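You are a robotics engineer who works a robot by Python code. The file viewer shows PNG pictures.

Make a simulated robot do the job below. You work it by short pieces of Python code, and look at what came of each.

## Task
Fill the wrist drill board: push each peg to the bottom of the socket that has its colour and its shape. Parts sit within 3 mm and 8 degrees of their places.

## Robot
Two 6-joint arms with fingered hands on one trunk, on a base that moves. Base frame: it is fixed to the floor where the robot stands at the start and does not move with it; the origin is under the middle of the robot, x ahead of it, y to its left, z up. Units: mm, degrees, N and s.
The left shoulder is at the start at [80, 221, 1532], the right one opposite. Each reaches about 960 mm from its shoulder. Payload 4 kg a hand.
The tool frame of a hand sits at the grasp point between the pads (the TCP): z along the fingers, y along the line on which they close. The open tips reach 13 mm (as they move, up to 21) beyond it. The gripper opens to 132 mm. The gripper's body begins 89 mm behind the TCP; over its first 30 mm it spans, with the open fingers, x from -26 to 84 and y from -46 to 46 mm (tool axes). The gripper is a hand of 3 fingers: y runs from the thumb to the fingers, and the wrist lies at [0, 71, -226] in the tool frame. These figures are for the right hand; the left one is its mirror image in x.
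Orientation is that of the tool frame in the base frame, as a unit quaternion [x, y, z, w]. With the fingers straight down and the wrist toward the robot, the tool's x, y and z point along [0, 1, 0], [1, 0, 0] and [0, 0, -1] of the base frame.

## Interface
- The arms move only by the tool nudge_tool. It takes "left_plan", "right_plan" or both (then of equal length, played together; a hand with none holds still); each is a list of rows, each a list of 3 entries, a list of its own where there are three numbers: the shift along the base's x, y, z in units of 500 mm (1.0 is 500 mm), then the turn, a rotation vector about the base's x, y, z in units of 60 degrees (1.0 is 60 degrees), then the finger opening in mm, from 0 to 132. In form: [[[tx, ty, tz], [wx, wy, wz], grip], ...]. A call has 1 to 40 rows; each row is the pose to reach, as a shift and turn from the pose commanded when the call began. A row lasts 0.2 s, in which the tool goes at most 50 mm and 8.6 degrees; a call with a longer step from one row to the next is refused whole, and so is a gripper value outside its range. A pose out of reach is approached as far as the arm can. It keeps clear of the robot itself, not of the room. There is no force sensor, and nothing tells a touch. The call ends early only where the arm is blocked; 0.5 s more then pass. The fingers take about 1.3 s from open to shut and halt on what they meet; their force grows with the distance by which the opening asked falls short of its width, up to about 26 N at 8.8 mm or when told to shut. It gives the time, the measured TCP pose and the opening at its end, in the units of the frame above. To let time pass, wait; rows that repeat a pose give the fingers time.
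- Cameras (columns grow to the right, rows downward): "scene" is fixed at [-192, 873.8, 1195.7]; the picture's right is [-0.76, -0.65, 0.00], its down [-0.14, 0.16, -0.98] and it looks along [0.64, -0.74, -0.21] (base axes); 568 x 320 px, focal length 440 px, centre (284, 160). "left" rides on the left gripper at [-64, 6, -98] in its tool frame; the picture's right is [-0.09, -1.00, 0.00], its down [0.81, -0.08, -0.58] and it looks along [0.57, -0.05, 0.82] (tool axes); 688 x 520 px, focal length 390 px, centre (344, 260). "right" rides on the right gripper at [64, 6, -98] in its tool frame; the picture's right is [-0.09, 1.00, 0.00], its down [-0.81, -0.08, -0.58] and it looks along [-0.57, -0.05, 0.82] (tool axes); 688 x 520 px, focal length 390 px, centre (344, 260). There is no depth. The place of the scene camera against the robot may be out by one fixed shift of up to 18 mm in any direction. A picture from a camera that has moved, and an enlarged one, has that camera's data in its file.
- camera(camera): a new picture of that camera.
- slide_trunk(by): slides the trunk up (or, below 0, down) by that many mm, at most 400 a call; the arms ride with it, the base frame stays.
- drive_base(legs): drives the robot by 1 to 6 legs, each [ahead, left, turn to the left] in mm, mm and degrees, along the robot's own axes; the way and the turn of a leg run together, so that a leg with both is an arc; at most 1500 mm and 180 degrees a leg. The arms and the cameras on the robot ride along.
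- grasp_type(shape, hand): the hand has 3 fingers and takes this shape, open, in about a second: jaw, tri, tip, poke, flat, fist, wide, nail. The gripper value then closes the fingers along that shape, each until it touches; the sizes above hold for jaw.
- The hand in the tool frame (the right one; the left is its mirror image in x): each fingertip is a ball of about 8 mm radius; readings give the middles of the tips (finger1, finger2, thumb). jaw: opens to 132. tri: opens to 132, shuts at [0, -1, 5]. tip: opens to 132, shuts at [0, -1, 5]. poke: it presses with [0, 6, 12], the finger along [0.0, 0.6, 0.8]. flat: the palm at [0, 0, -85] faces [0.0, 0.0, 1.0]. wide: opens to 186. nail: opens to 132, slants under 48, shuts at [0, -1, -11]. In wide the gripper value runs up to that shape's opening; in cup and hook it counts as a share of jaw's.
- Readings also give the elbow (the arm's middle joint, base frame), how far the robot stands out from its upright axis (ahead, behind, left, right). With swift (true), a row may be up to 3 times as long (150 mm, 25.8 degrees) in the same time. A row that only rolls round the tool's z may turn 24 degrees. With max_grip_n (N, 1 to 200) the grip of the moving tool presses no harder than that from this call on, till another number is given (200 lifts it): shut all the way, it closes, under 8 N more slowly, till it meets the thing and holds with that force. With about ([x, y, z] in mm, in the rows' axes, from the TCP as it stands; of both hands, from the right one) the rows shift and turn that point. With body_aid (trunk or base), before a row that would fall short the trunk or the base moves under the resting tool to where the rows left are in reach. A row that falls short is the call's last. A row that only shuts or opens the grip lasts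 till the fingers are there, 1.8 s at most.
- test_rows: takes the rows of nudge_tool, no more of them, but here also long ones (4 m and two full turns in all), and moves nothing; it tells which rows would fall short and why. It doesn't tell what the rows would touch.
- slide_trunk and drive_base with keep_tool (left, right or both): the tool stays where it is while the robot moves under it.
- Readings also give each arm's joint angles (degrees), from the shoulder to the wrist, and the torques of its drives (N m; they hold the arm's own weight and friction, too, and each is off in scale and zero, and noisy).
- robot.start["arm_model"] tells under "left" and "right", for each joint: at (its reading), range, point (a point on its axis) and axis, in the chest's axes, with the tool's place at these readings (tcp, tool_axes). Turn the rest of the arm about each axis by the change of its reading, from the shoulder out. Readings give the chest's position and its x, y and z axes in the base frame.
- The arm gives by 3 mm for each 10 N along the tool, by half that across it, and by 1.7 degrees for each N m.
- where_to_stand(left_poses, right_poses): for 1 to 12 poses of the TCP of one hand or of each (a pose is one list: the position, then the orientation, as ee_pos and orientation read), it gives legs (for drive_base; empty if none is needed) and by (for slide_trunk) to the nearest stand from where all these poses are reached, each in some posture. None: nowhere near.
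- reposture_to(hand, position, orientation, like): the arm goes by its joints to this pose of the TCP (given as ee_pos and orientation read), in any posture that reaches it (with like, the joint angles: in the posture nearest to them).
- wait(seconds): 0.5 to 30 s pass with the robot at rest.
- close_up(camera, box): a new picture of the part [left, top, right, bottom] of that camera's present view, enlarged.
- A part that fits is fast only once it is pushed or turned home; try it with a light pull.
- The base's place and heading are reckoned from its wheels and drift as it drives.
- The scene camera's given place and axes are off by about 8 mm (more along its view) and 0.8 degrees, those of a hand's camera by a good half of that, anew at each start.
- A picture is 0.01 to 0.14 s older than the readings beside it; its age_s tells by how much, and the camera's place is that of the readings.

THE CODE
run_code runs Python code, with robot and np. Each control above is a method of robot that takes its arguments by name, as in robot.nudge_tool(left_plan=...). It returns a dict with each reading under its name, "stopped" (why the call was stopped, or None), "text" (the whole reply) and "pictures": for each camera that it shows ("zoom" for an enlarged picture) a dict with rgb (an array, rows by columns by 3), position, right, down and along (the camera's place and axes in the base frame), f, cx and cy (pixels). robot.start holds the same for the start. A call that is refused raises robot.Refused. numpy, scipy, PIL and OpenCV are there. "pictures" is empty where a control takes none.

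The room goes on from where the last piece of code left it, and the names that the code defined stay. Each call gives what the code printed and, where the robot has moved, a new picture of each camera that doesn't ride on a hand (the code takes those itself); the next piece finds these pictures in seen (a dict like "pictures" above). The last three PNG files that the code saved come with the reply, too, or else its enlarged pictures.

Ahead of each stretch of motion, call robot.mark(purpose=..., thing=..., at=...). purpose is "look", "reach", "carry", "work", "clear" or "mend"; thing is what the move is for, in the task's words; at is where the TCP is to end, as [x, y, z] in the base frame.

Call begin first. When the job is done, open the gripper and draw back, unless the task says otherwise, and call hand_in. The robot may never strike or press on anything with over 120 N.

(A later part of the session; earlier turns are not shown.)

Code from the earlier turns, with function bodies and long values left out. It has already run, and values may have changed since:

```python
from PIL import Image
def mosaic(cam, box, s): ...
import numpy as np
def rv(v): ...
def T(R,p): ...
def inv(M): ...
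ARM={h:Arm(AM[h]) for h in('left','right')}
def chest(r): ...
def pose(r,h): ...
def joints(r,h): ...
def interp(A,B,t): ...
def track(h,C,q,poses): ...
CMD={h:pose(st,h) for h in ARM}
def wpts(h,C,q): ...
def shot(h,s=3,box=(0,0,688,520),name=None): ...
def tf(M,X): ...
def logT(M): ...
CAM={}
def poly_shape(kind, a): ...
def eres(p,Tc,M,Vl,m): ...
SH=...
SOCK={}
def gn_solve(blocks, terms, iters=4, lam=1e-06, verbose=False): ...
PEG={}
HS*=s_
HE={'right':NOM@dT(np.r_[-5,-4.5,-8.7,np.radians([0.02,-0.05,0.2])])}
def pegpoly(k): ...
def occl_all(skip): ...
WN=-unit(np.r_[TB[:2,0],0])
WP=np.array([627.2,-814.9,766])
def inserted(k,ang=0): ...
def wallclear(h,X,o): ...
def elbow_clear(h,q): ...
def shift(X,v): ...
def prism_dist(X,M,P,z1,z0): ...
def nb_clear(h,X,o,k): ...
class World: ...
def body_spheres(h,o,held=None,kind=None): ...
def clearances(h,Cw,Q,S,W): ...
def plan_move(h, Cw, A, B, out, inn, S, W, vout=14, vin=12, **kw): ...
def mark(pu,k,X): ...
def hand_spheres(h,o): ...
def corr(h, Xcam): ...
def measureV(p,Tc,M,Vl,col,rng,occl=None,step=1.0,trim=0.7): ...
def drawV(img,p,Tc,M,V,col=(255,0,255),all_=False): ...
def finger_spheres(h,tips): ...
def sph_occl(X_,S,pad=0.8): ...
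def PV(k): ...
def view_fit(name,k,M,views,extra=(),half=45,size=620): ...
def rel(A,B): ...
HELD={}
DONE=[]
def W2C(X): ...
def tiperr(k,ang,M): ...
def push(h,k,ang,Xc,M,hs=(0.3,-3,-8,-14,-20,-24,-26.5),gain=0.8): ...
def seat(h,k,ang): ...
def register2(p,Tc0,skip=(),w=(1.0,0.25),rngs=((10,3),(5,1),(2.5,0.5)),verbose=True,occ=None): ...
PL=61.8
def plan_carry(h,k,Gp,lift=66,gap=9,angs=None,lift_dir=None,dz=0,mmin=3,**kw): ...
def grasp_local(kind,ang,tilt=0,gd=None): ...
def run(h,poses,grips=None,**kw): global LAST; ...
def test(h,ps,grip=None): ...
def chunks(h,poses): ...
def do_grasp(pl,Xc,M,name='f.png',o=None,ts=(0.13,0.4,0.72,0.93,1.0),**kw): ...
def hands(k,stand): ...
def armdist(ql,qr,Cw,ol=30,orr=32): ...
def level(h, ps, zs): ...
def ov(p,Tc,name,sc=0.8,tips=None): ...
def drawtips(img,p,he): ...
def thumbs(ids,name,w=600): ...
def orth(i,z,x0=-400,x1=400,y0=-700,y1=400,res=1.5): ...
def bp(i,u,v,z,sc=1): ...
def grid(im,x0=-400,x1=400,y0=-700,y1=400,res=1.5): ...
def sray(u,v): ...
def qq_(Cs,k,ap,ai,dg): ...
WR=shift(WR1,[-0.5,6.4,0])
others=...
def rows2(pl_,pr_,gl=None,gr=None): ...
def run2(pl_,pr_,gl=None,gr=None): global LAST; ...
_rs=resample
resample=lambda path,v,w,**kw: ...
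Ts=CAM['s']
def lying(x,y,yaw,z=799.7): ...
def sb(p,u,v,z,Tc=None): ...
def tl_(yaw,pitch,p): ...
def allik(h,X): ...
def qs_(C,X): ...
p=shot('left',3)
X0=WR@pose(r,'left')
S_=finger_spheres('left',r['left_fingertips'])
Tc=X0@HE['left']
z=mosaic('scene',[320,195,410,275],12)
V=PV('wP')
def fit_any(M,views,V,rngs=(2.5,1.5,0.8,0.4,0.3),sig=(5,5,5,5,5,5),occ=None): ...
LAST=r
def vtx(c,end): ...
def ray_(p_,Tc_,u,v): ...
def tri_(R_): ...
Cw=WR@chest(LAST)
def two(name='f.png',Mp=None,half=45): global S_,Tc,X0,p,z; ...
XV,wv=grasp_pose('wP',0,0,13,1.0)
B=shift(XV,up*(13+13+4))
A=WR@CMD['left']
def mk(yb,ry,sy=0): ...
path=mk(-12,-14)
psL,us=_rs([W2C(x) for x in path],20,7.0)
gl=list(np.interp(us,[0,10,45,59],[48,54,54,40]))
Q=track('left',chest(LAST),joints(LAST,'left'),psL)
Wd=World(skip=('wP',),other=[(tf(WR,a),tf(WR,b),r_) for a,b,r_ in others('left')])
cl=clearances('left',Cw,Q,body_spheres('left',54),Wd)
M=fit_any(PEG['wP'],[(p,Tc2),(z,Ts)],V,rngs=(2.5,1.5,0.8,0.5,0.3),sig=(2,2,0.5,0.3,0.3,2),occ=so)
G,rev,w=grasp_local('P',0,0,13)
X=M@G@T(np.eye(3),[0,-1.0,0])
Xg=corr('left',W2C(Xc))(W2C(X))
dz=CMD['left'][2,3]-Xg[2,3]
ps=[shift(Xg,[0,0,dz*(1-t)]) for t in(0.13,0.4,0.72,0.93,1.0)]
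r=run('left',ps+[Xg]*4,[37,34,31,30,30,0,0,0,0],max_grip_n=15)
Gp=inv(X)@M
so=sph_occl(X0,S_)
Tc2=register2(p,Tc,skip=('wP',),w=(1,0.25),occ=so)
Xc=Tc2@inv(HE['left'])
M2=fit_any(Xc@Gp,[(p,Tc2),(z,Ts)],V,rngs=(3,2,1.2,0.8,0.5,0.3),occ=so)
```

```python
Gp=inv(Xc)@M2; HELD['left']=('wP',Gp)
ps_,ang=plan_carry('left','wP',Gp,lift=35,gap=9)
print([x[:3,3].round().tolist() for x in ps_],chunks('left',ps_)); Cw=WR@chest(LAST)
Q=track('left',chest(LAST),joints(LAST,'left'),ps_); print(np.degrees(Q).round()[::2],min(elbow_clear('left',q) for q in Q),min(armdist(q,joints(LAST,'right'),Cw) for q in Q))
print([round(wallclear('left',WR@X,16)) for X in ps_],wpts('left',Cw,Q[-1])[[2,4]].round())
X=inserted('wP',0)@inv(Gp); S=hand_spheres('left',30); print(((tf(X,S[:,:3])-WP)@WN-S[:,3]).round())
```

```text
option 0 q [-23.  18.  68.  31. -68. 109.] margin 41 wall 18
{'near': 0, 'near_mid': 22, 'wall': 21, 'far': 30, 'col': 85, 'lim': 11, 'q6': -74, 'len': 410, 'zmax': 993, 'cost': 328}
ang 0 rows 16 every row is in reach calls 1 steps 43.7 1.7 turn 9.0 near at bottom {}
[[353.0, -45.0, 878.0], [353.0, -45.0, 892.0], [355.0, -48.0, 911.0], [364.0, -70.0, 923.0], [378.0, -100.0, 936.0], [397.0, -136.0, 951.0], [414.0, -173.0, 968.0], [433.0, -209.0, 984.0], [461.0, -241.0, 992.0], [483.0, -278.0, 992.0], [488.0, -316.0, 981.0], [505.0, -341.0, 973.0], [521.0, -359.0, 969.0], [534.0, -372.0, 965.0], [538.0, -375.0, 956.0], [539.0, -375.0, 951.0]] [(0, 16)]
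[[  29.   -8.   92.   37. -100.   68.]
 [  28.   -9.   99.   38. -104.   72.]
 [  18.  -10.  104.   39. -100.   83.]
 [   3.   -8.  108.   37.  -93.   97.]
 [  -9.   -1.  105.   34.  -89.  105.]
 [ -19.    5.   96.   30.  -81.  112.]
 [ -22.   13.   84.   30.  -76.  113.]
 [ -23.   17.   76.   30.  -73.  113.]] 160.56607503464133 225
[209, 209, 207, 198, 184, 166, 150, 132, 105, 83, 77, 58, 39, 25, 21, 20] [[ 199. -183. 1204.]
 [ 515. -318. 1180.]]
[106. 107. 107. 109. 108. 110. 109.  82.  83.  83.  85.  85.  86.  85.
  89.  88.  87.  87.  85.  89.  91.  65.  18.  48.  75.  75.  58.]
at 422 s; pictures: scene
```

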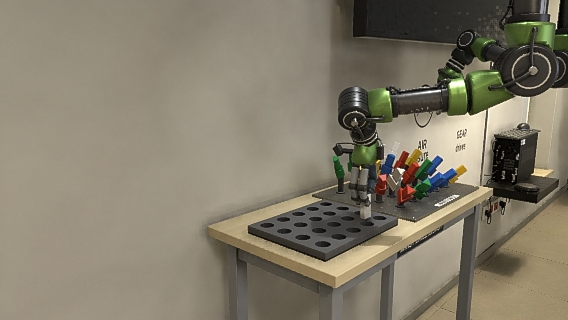

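```python
mark('carry','wP',ps_[-1]); r=run('left',ps_); print(r['left_fingertips'])
def obsw(Gp,name='g.png',rngs=(2,1.2,0.8,0.5,0.3),extra=()):
    two(Mp=WR@pose(LAST,'left')@Gp); so=sph_occl(X0,S_); old=PEG['wP']; PEG['wP']=X0@Gp
    try: Tc2=register2(p,Tc,skip=('wP',),occ=so); CAM[p['id']]=Tc2; Xc=Tc2@inv(HE['left']); oa=occl_all(('p','wP'))
    finally: PEG['wP']=old
    s2=sph_occl(Xc,np.vstack([S_]+[np.r_[tf(inv(Xc)@SOCK['wP'],e[:3]),e[3]] for e in extra]))
    M=fit_any(Xc@Gp,[(p,Tc2),(z,Ts)],V,rngs=rngs,sig=(2,2,2,3,3,3),occ=lambda c,X:s2(c,X)|oa(c,X)); print('slip',rel(Gp,inv(Xc)@M),'tool-cmd',rel(WR@CMD['left'],Xc))
    view_fit(name,'wP',M,[(p,Tc2),(z,Ts)],[(SOCK['wP'],poly_shape('P',SH['P']),0,-HS)]); return Xc,M,tiperr('wP',0,M)
Xc,M,x=obsw(Gp)
```

```text
t 425.4 err [ 0.8 -0.7 -1. ] [ 0.34 -0.28  0.21] open 14.1 q [-23.7, 16.5, 0.0, 76.1, 29.6, -72.4, 112.7]
[[-11.4, 11.7, 3.6], [12.2, 11.7, 3.5], [-0.6, -12.0, 2.1]]
reg 106 dots 10 n 612 med 0.37 shift [-0.24  0.34 -0.61] [-0.22 -0.08  0.1 ] sd [0.05 0.05 0.03]
n [153, 109] inl [125, 84] sd [0.05 0.02 0.03] [0.05 0.09 0.11]
slip xyz [0.72 0.25 0.73] rot [-0.37 -0.03 -0.01] tool-cmd xyz [-0.32 -0.51  0.06] rot [-0.33 -0.07 -0.08]
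tip in socket frame [ 1.13 -0.38  9.66] rot [-0.04 -0.1   0.07]
at 425 s; pictures: scene, f.png, g.png
```

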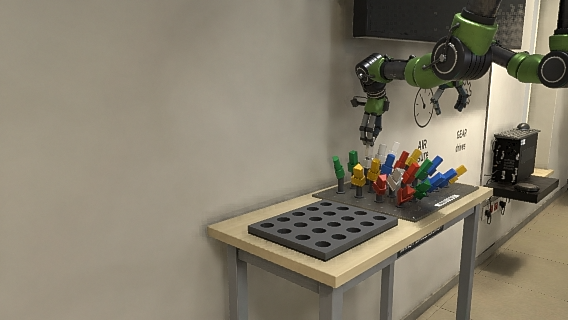

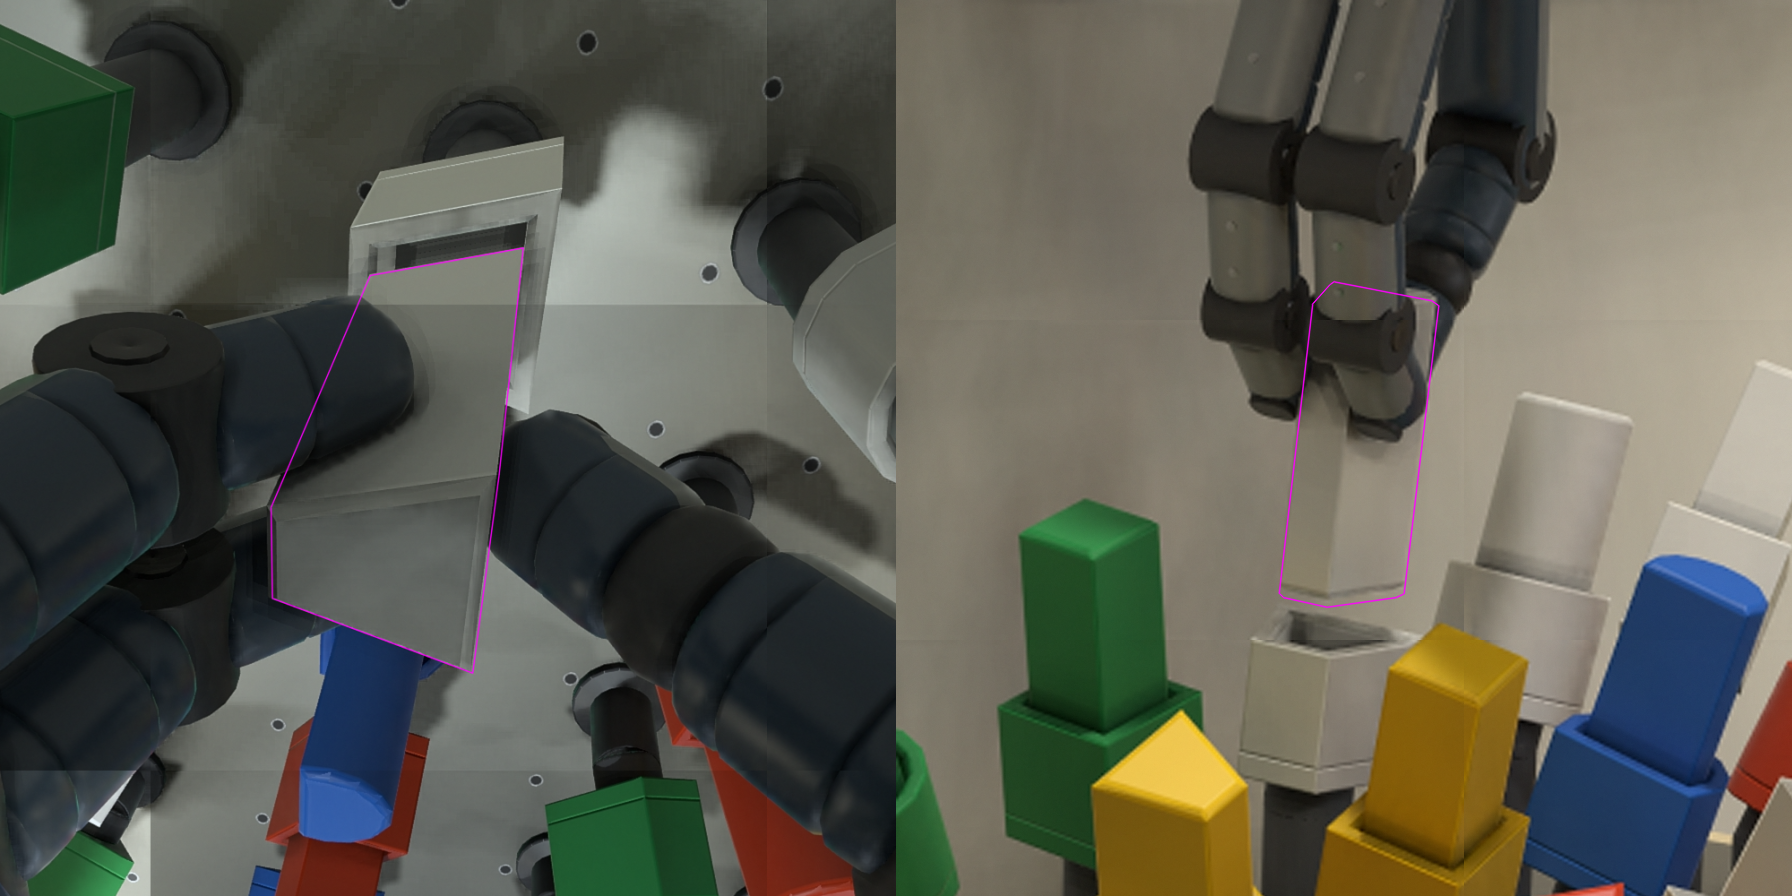

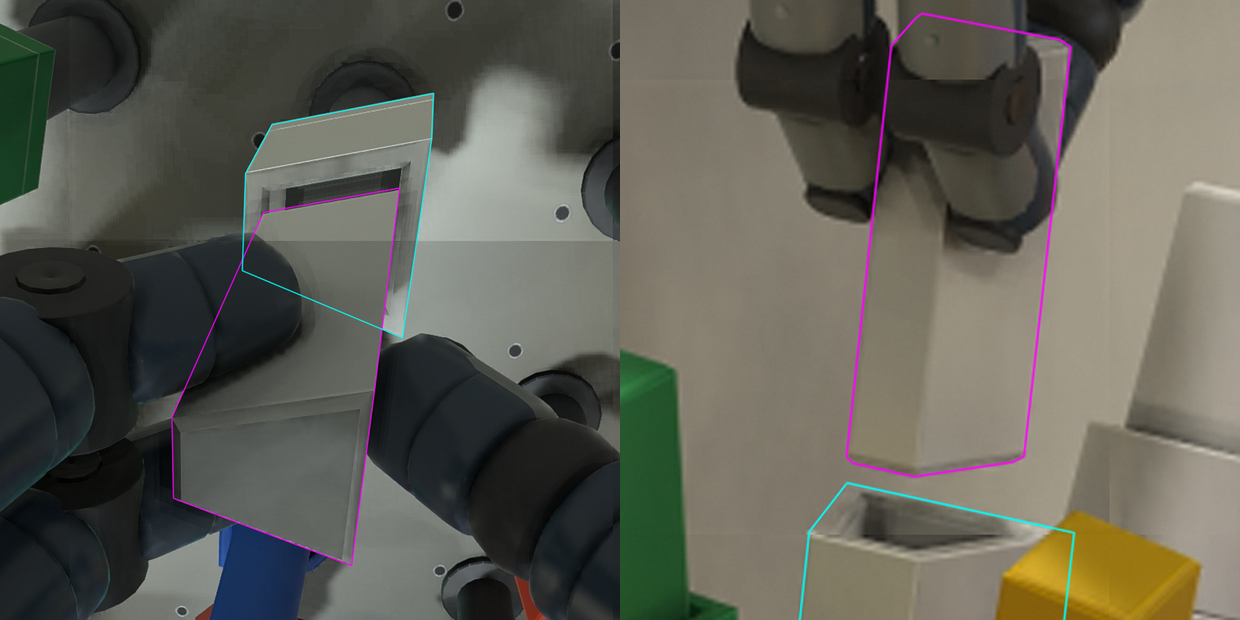

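```python
Gp=inv(Xc)@M; HELD['left']=('wP',Gp); r=push('left','wP',0,Xc,M,(7,3,-2,-7,-13,-19,-23.5,-26),0.9); print(r['left_fingertips'])
Xc,M,x=obsw(Gp,rngs=(1.5,0.8,0.5,0.3),extra=[(0,0,-16,21)]); print('without slip:'); tiperr('wP',0,Xc@Gp)
```

```text
t 427.3 err [ 0.4  0.3 -0.1] [ 0.3  -0.25  0.28] open 14.0 q [-23.5, 17.4, 0.0, 69.0, 30.8, -67.1, 109.2]
[[-11.4, 11.7, 3.6], [12.2, 11.7, 3.5], [-0.6, -12.0, 2.1]]
reg 107 dots 8 n 443 med 0.36 shift [-0.09  1.06 -1.46] [-0.05  0.01  0.14] sd [0.04 0.05 0.03]
n [52, 32] inl [52, 24] sd [0.09 0.06 0.09] [0.23 0.2  0.23]
slip xyz [-0.11  0.15  0.23] rot [-0.44 -0.16  0.25] tool-cmd xyz [-0.29  0.35 -1.72] rot [-0.21 -0.21 -0.16]
tip in socket frame [  0.26   0.23 -23.92] rot [-0.56 -0.32  0.32]
without slip:
tip in socket frame [  0.2    0.55 -24.16] rot [-0.12 -0.16  0.08]
at 427 s; pictures: scene, f.png, g.png
```

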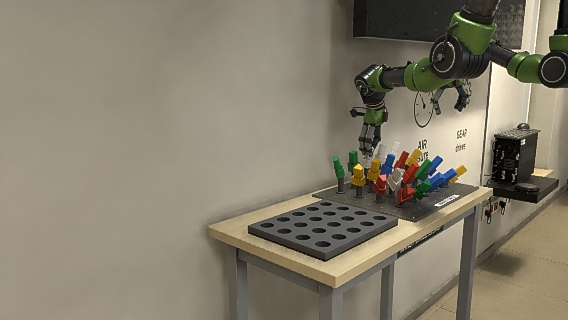

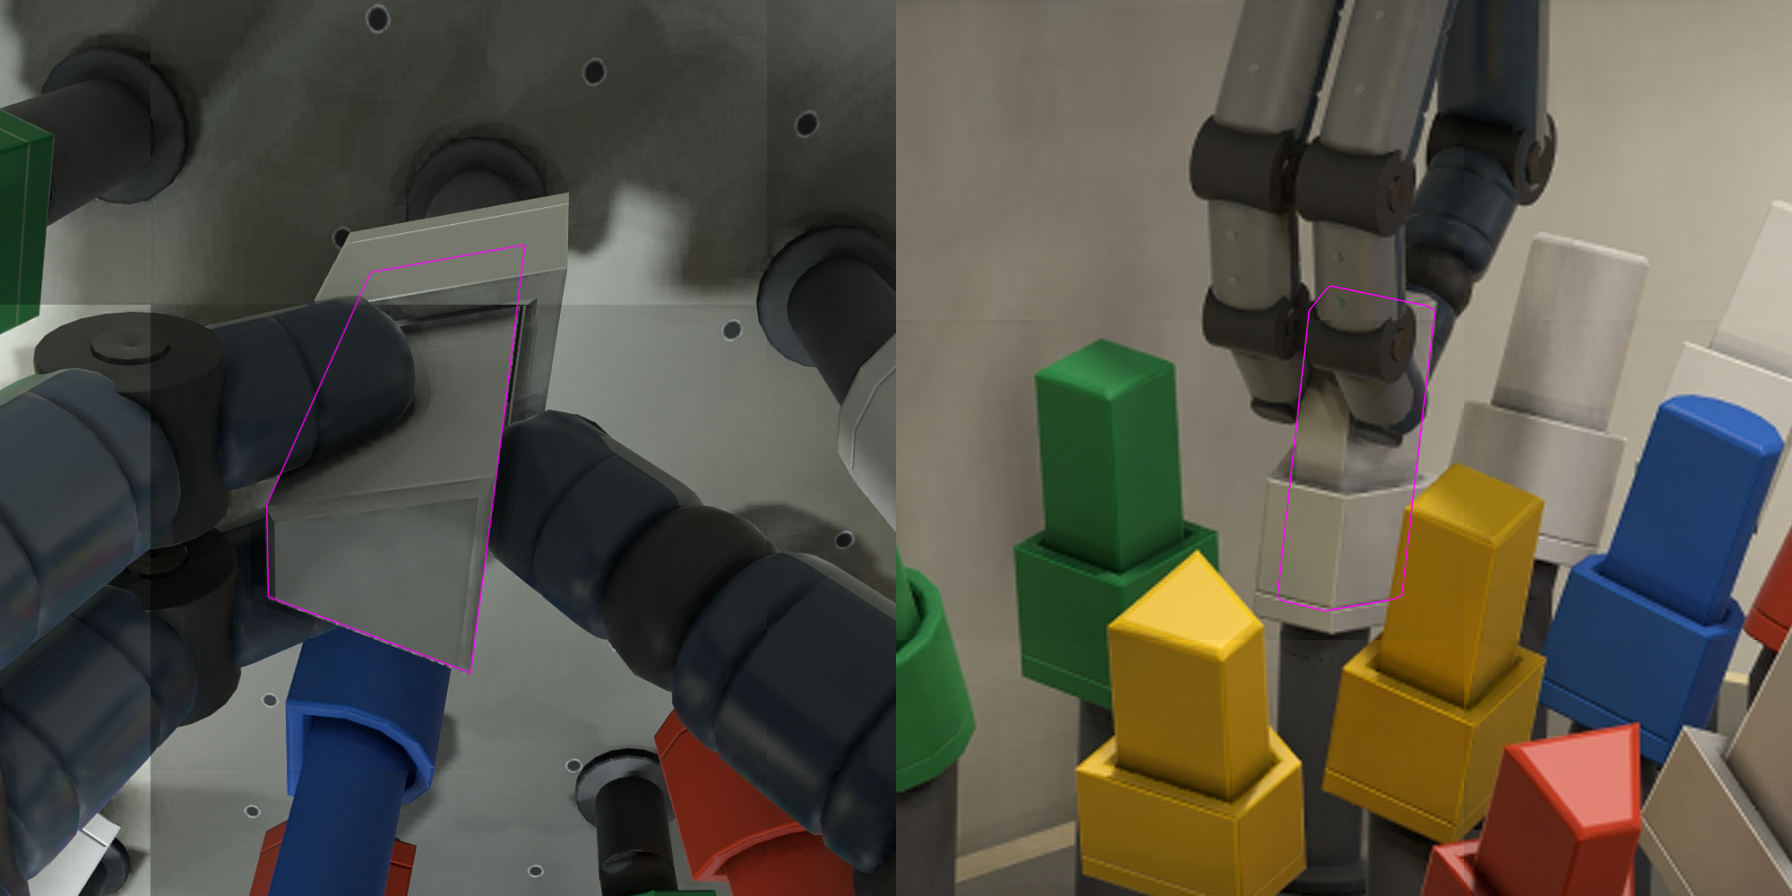

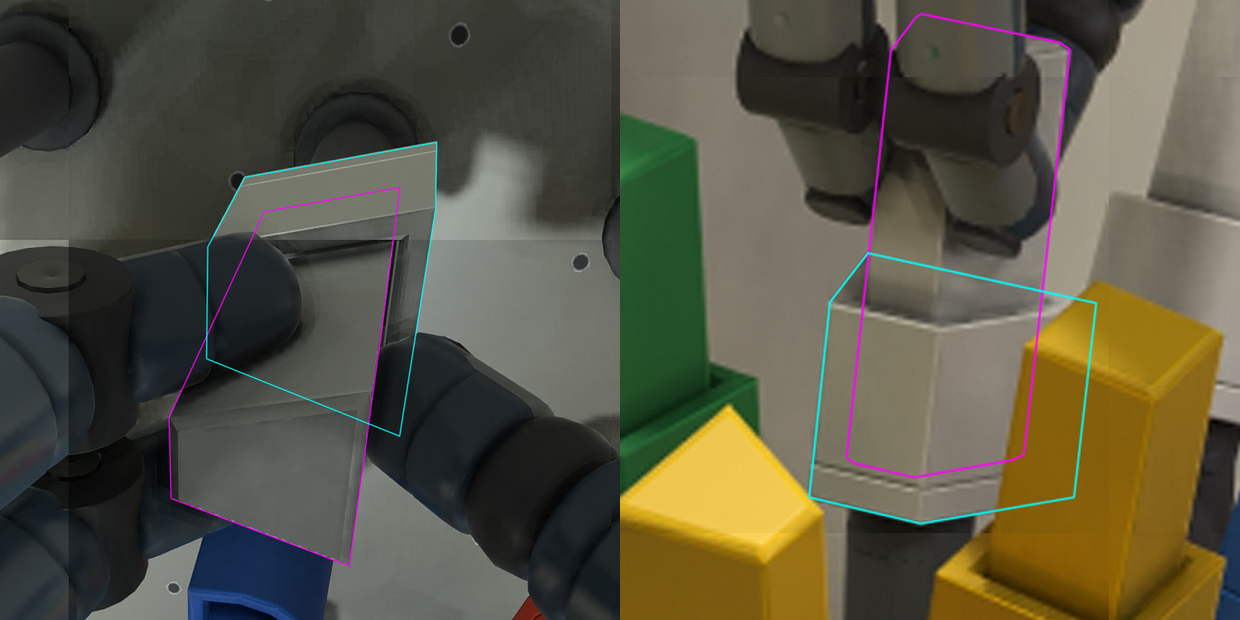

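```python
seat('left','wP',0); Cw=WR@chest(LAST); A=WR@CMD['left']; XP=A.copy(); XP[:3,3]=[440,-260,1075]; print(qs_(Cw,XP),nb_clear('left',A,34,'wP'),round(wallclear('left',A,34)))
Wd=World(other=[(tf(WR,a),tf(WR,b),r_) for a,b,r_ in others('left')])
path,vl,ix,info=plan_move('left',Cw,A,XP,SOCK['wP'][:3,2]*32,None,body_spheres('left',50),Wd,vout=16,marg=30)
psL,us=resample([W2C(x) for x in path],44,8,vlim=vl); print(len(psL),test('left',psL),[x[:3,3].round().tolist() for x in psL])
Q=track('left',chest(LAST),joints(LAST,'left'),psL); cl=clearances('left',Cw,Q,body_spheres('left',50),Wd); print([a.round() for a in cl[:4]])
assert cl[1].min()>15 and cl[2].min()>15 and cl[3].min()>20
gl=[34]+list(np.interp(np.arange(len(psL)),[3,len(psL)-1],[34,70]))
mark('clear','wP',psL[-1]); r=run('left',[CMD['left'].copy()],[34]); print(r['left_fingertips'])
assert r['left_opening']>28
r=run('left',psL,gl[1:])
sp=mosaic('scene',[320,130,480,225],11); Image.fromarray(sp['rgb']).save('s.png')
pf=shot('left',3); X0=WR@pose(r,'left'); CAM[pf['id']]=register2(pf,X0@HE['left'],occ=sph_occl(X0,finger_spheres('left',r['left_fingertips']))); ov(pf,CAM[pf['id']],'f.png',0.85)
```

```text
[-14, 0, 118, 33, -99, 117] {} 18
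{'near': 13, 'near_mid': 40, 'wall': 21, 'far': 34, 'col': 139, 'lim': 16, 'q6': -72, 'len': 207, 'zmax': 1075, 'cost': 86}
10 every row is in reach calls 1 steps 40.6 1.3 turn 2.0 [[540.0, -375.0, 922.0], [539.0, -375.0, 934.0], [538.0, -375.0, 949.0], [525.0, -374.0, 965.0], [501.0, -369.0, 975.0], [488.0, -346.0, 998.0], [471.0, -320.0, 1023.0], [456.0, -294.0, 1048.0], [446.0, -277.0, 1065.0], [440.0, -266.0, 1075.0]]
[array([  7.,   8.,  14.,  25.,  40.,  58.,  85., 114., 240., 250.]), array([ 19.,  20.,  21.,  35.,  62.,  75.,  92., 106., 117., 123.]), array([ 63.,  53.,  40.,  35.,  49.,  55.,  77., 102., 119., 122.]), array([218., 215., 213., 199., 175., 166., 154., 146., 141., 139.])]
t 428.9 err [-0.5  1.4 -1.3] [ 0.06 -0.04  0.28] open 33.5 q [-23.2, 17.5, 0.0, 68.6, 31.3, -67.2, 108.9]
[[-12.1, 25.0, 5.0], [12.5, 25.5, 5.1], [0.1, -26.4, 3.8]]
t 431.5 err [ 0.4  0.8 -0.9] [ 0.08 -0.14  0.04] open 70.2 q [-13.6, -0.1, 0.0, 118.2, 32.3, -99.2, 117.2]
reg 108 dots 20 n 983 med 0.18 shift [-0.46  0.57 -0.48] [0.03 0.02 0.1 ] sd [0.09 0.1  0.05]
at 431 s; pictures: scene, s.png, f.png
```

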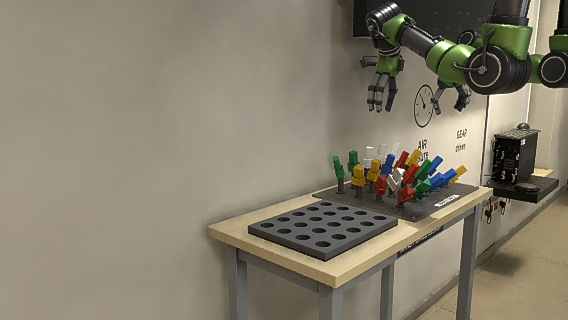

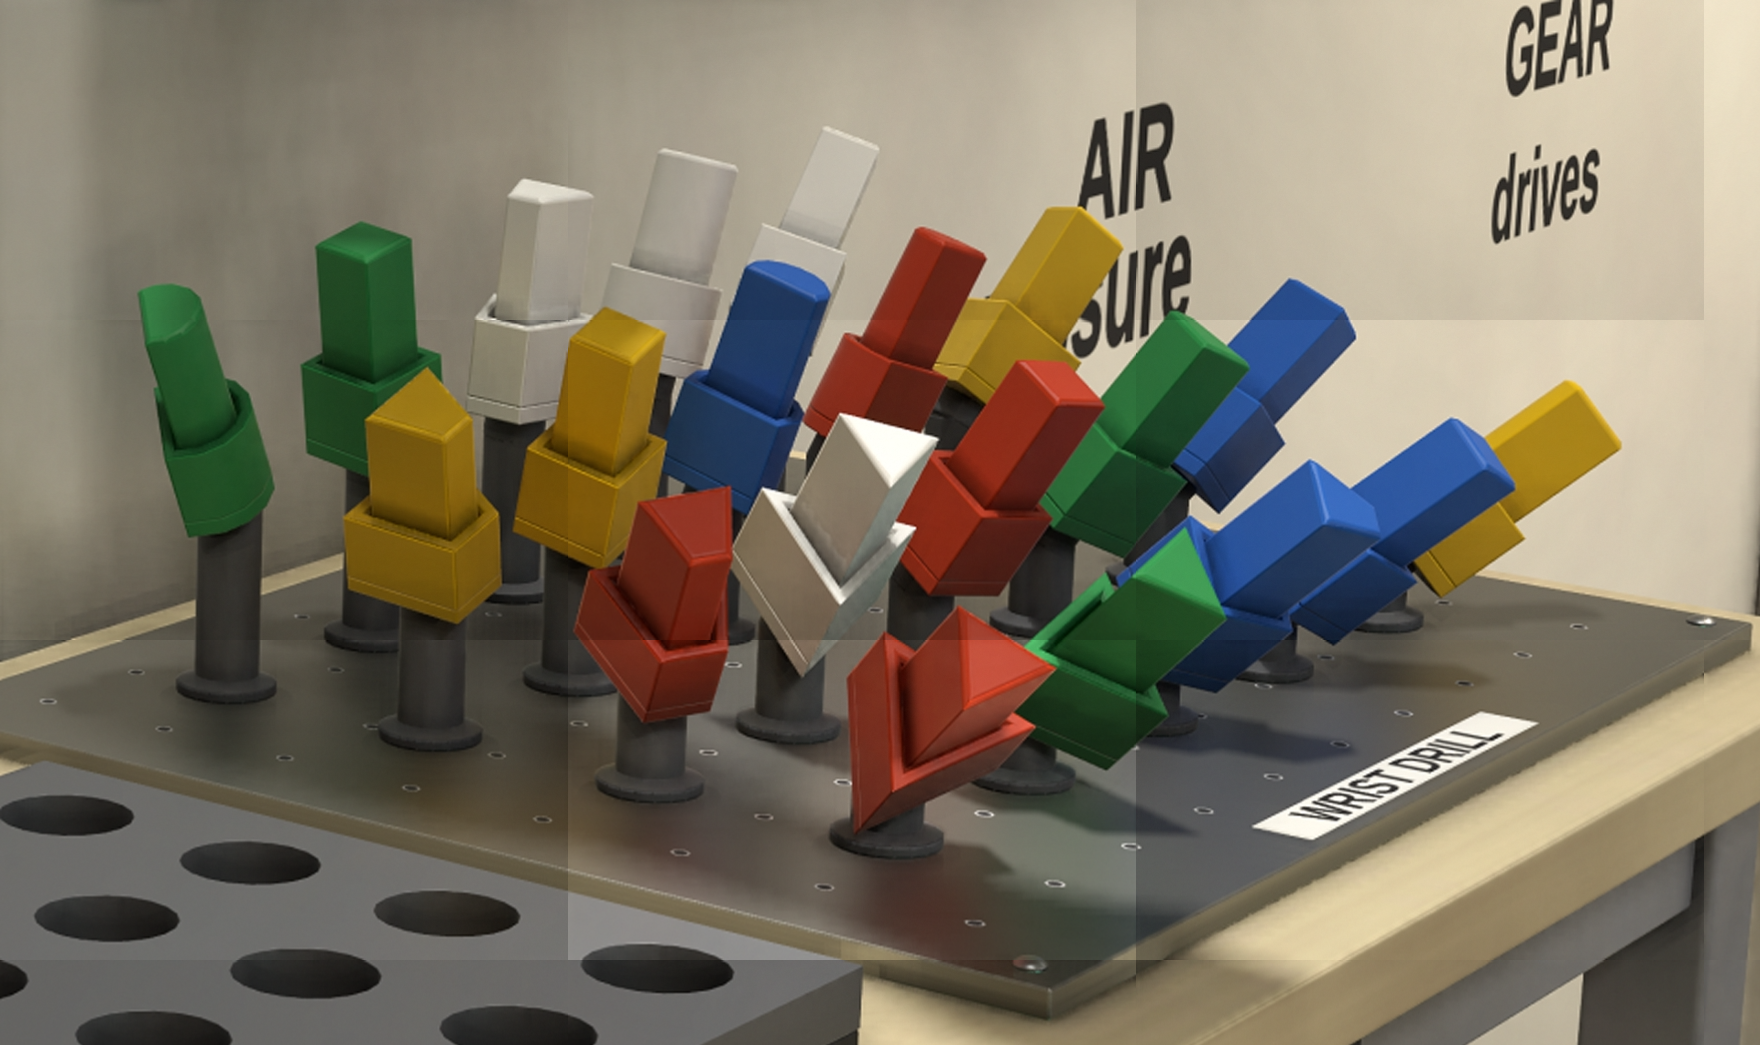

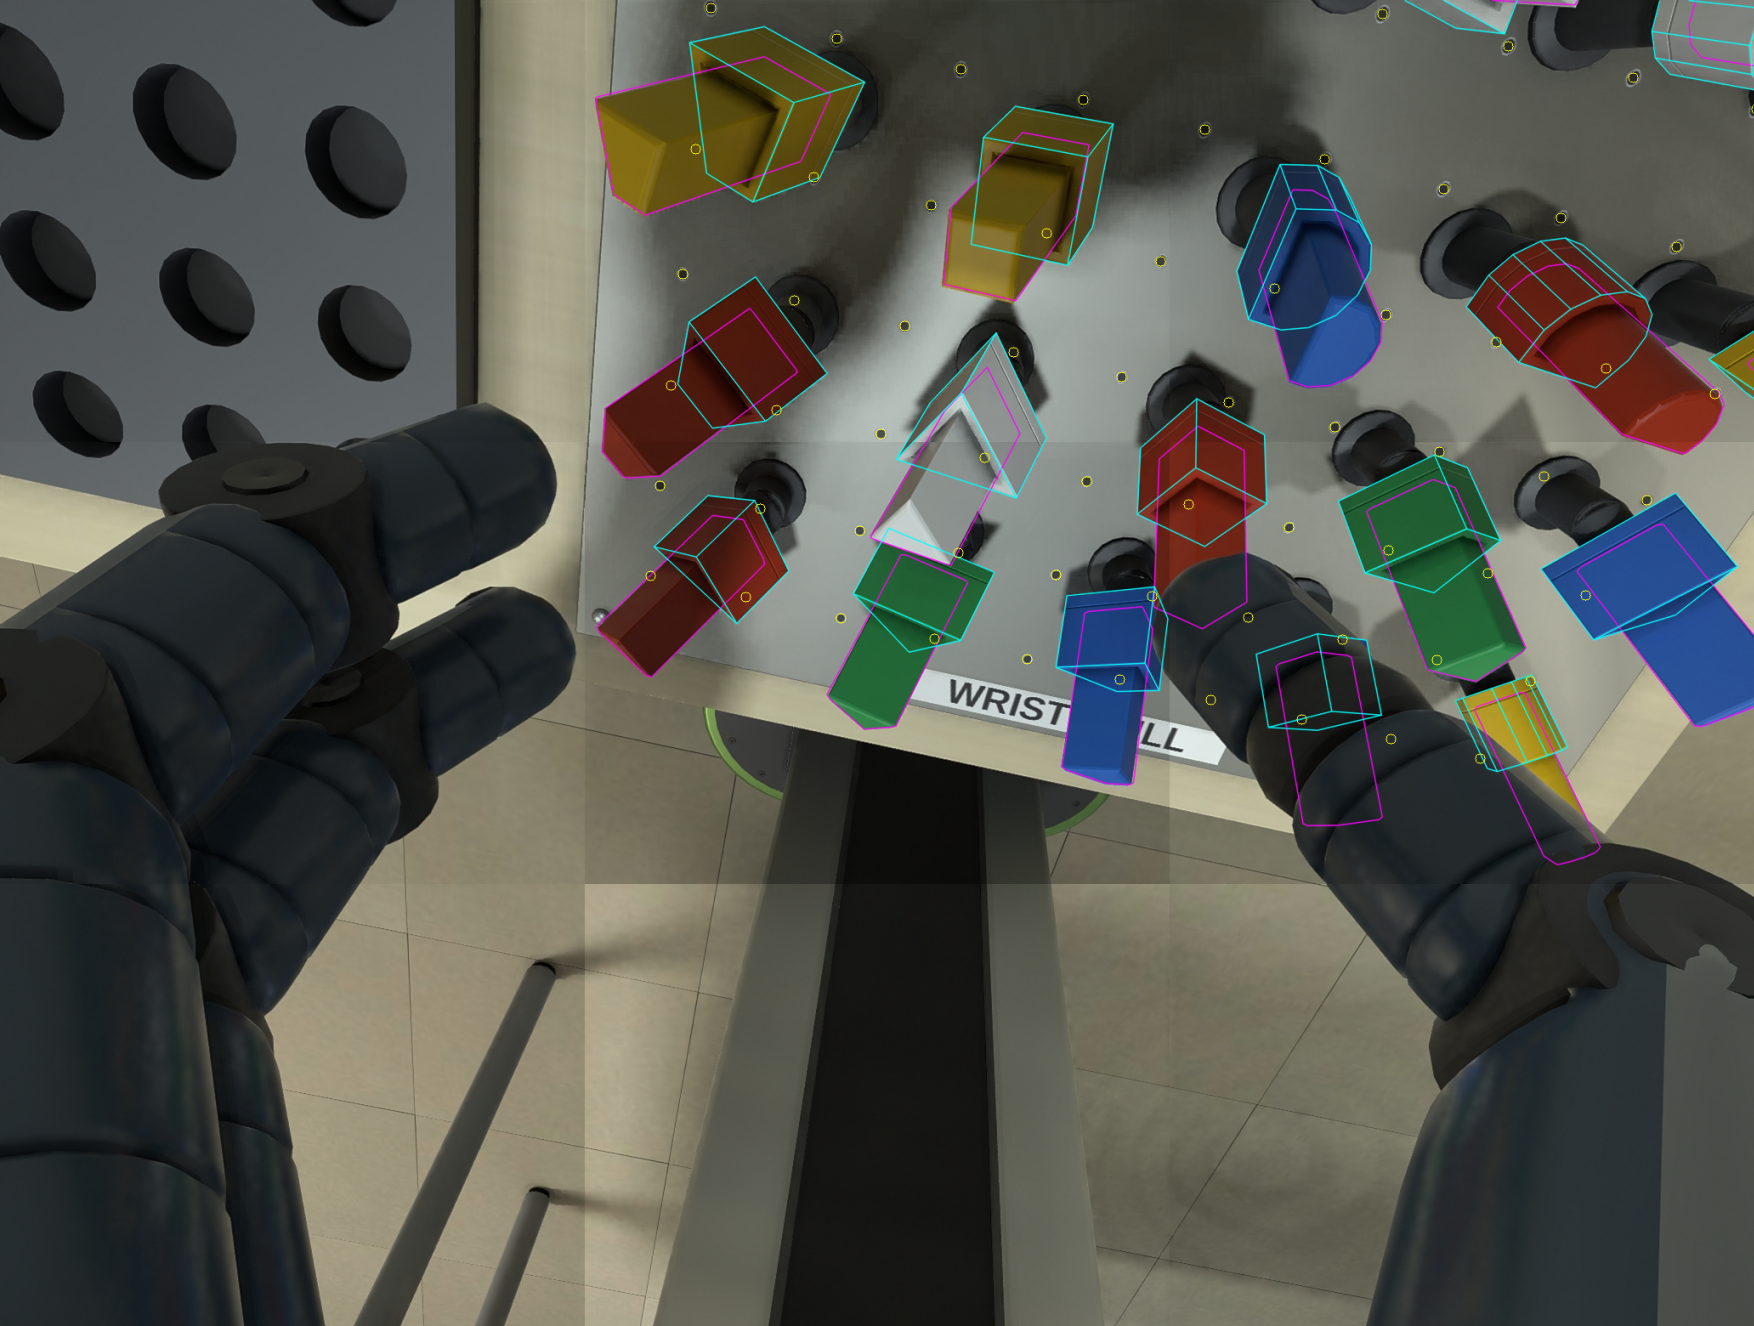

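```python
img=sp['rgb'].copy(); Xf=CAM[pf['id']]@inv(HE['left']); sof=sph_occl(Xf,finger_spheres('left',LAST['left_fingertips'])); out={}
for k in DONE:
    Vk=PV(k); oa=occl_all(('p',k)); M0=PEG[k]; M=M0; sg=np.r_[0.6,0.6,3,np.radians([1.5,1.5,2])]
    for rg in(1.6,1.0,0.5,0.3):
        terms=[(['m'],lambda M:logT(inv(M0)@M)/sg*0.15,None)]
        for p_,Tc_,oc in((sp,Ts,oa),(pf,CAM[pf['id']],lambda c,X:oa(c,X)|sof(c,X))):
            s_=p_['f']/np.linalg.norm(M[:3,3]-Tc_[:3,3]); m=measureV(p_,Tc_,M,Vk,None,max(rg*s_,2.0),oc,step=0.8)
            if m: terms.append((['m'],lambda M,p_=p_,Tc_=Tc_,m=m,s_=s_:eres(p_,Tc_,M,Vk,m)/s_,max(rg*0.25,0.1)))
        M=gn_solve({'m':M},terms,4)[0]['m']
    out[k]=round(float(logT(inv(M0)@M)[2]),1); drawV(img,sp,Ts,M0,Vk,(255,0,255),False)
print(len(DONE),'top above fully seated (mm):',out); Image.fromarray(img).save('s.png')
print(LAST['left_ee_pos'],LAST['left_opening'],LAST['right_ee_pos'],LAST['right_opening'])
```

```text
20 top above fully seated (mm): {'yS': -0.0, 'bD': 0.1, 'rT': 0.4, 'yT': 0.3, 'bS': 0.5, 'wS': 0.5, 'gS': -0.2, 'rD': 0.1, 'gP': 0.3, 'wT': -0.2, 'gD': -0.5, 'wD': 0.3, 'rS': 0.0, 'gT': -0.0, 'yP': -0.1, 'rP': -0.1, 'bP': 0.3, 'bT': 0.2, 'yD': 0.2, 'wP': 0.3}
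[440.0, -265.5, 1074.3] 70.2 [427.9, -726.1, 1034.9] 59.4
at 431 s; pictures: s.png
```

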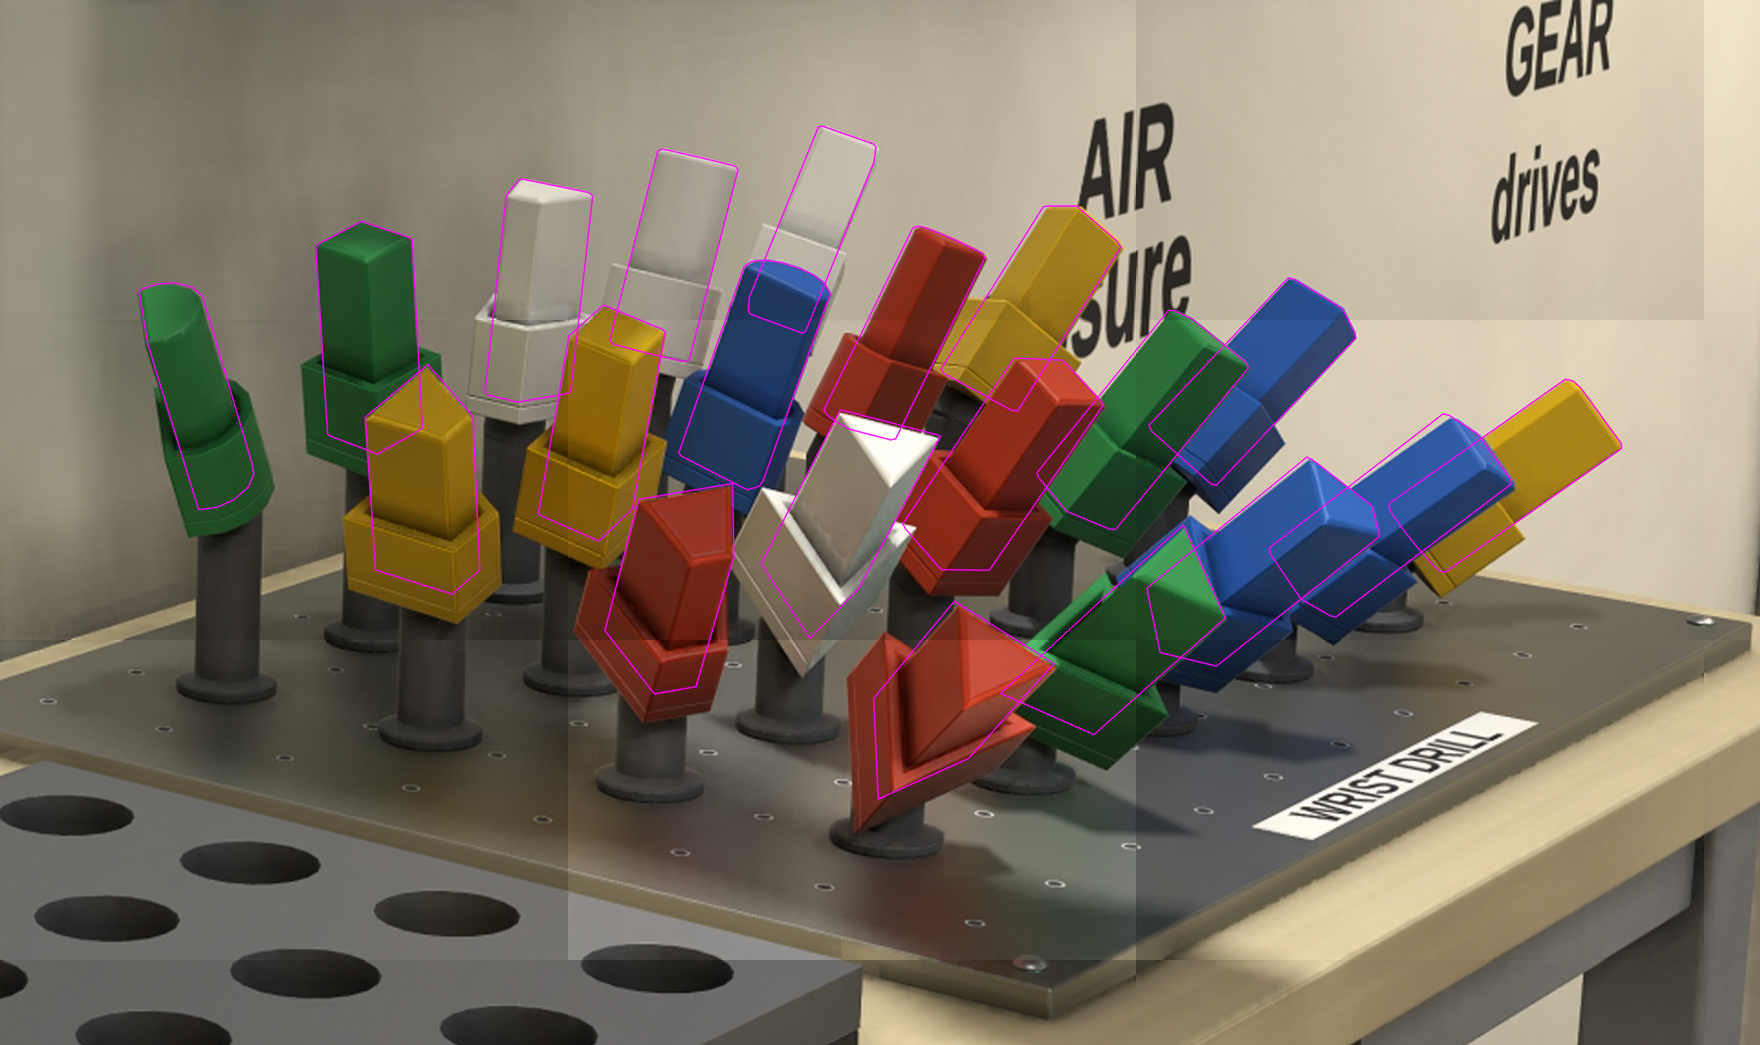

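Request:
hand_in()

```text
Handed in.
```

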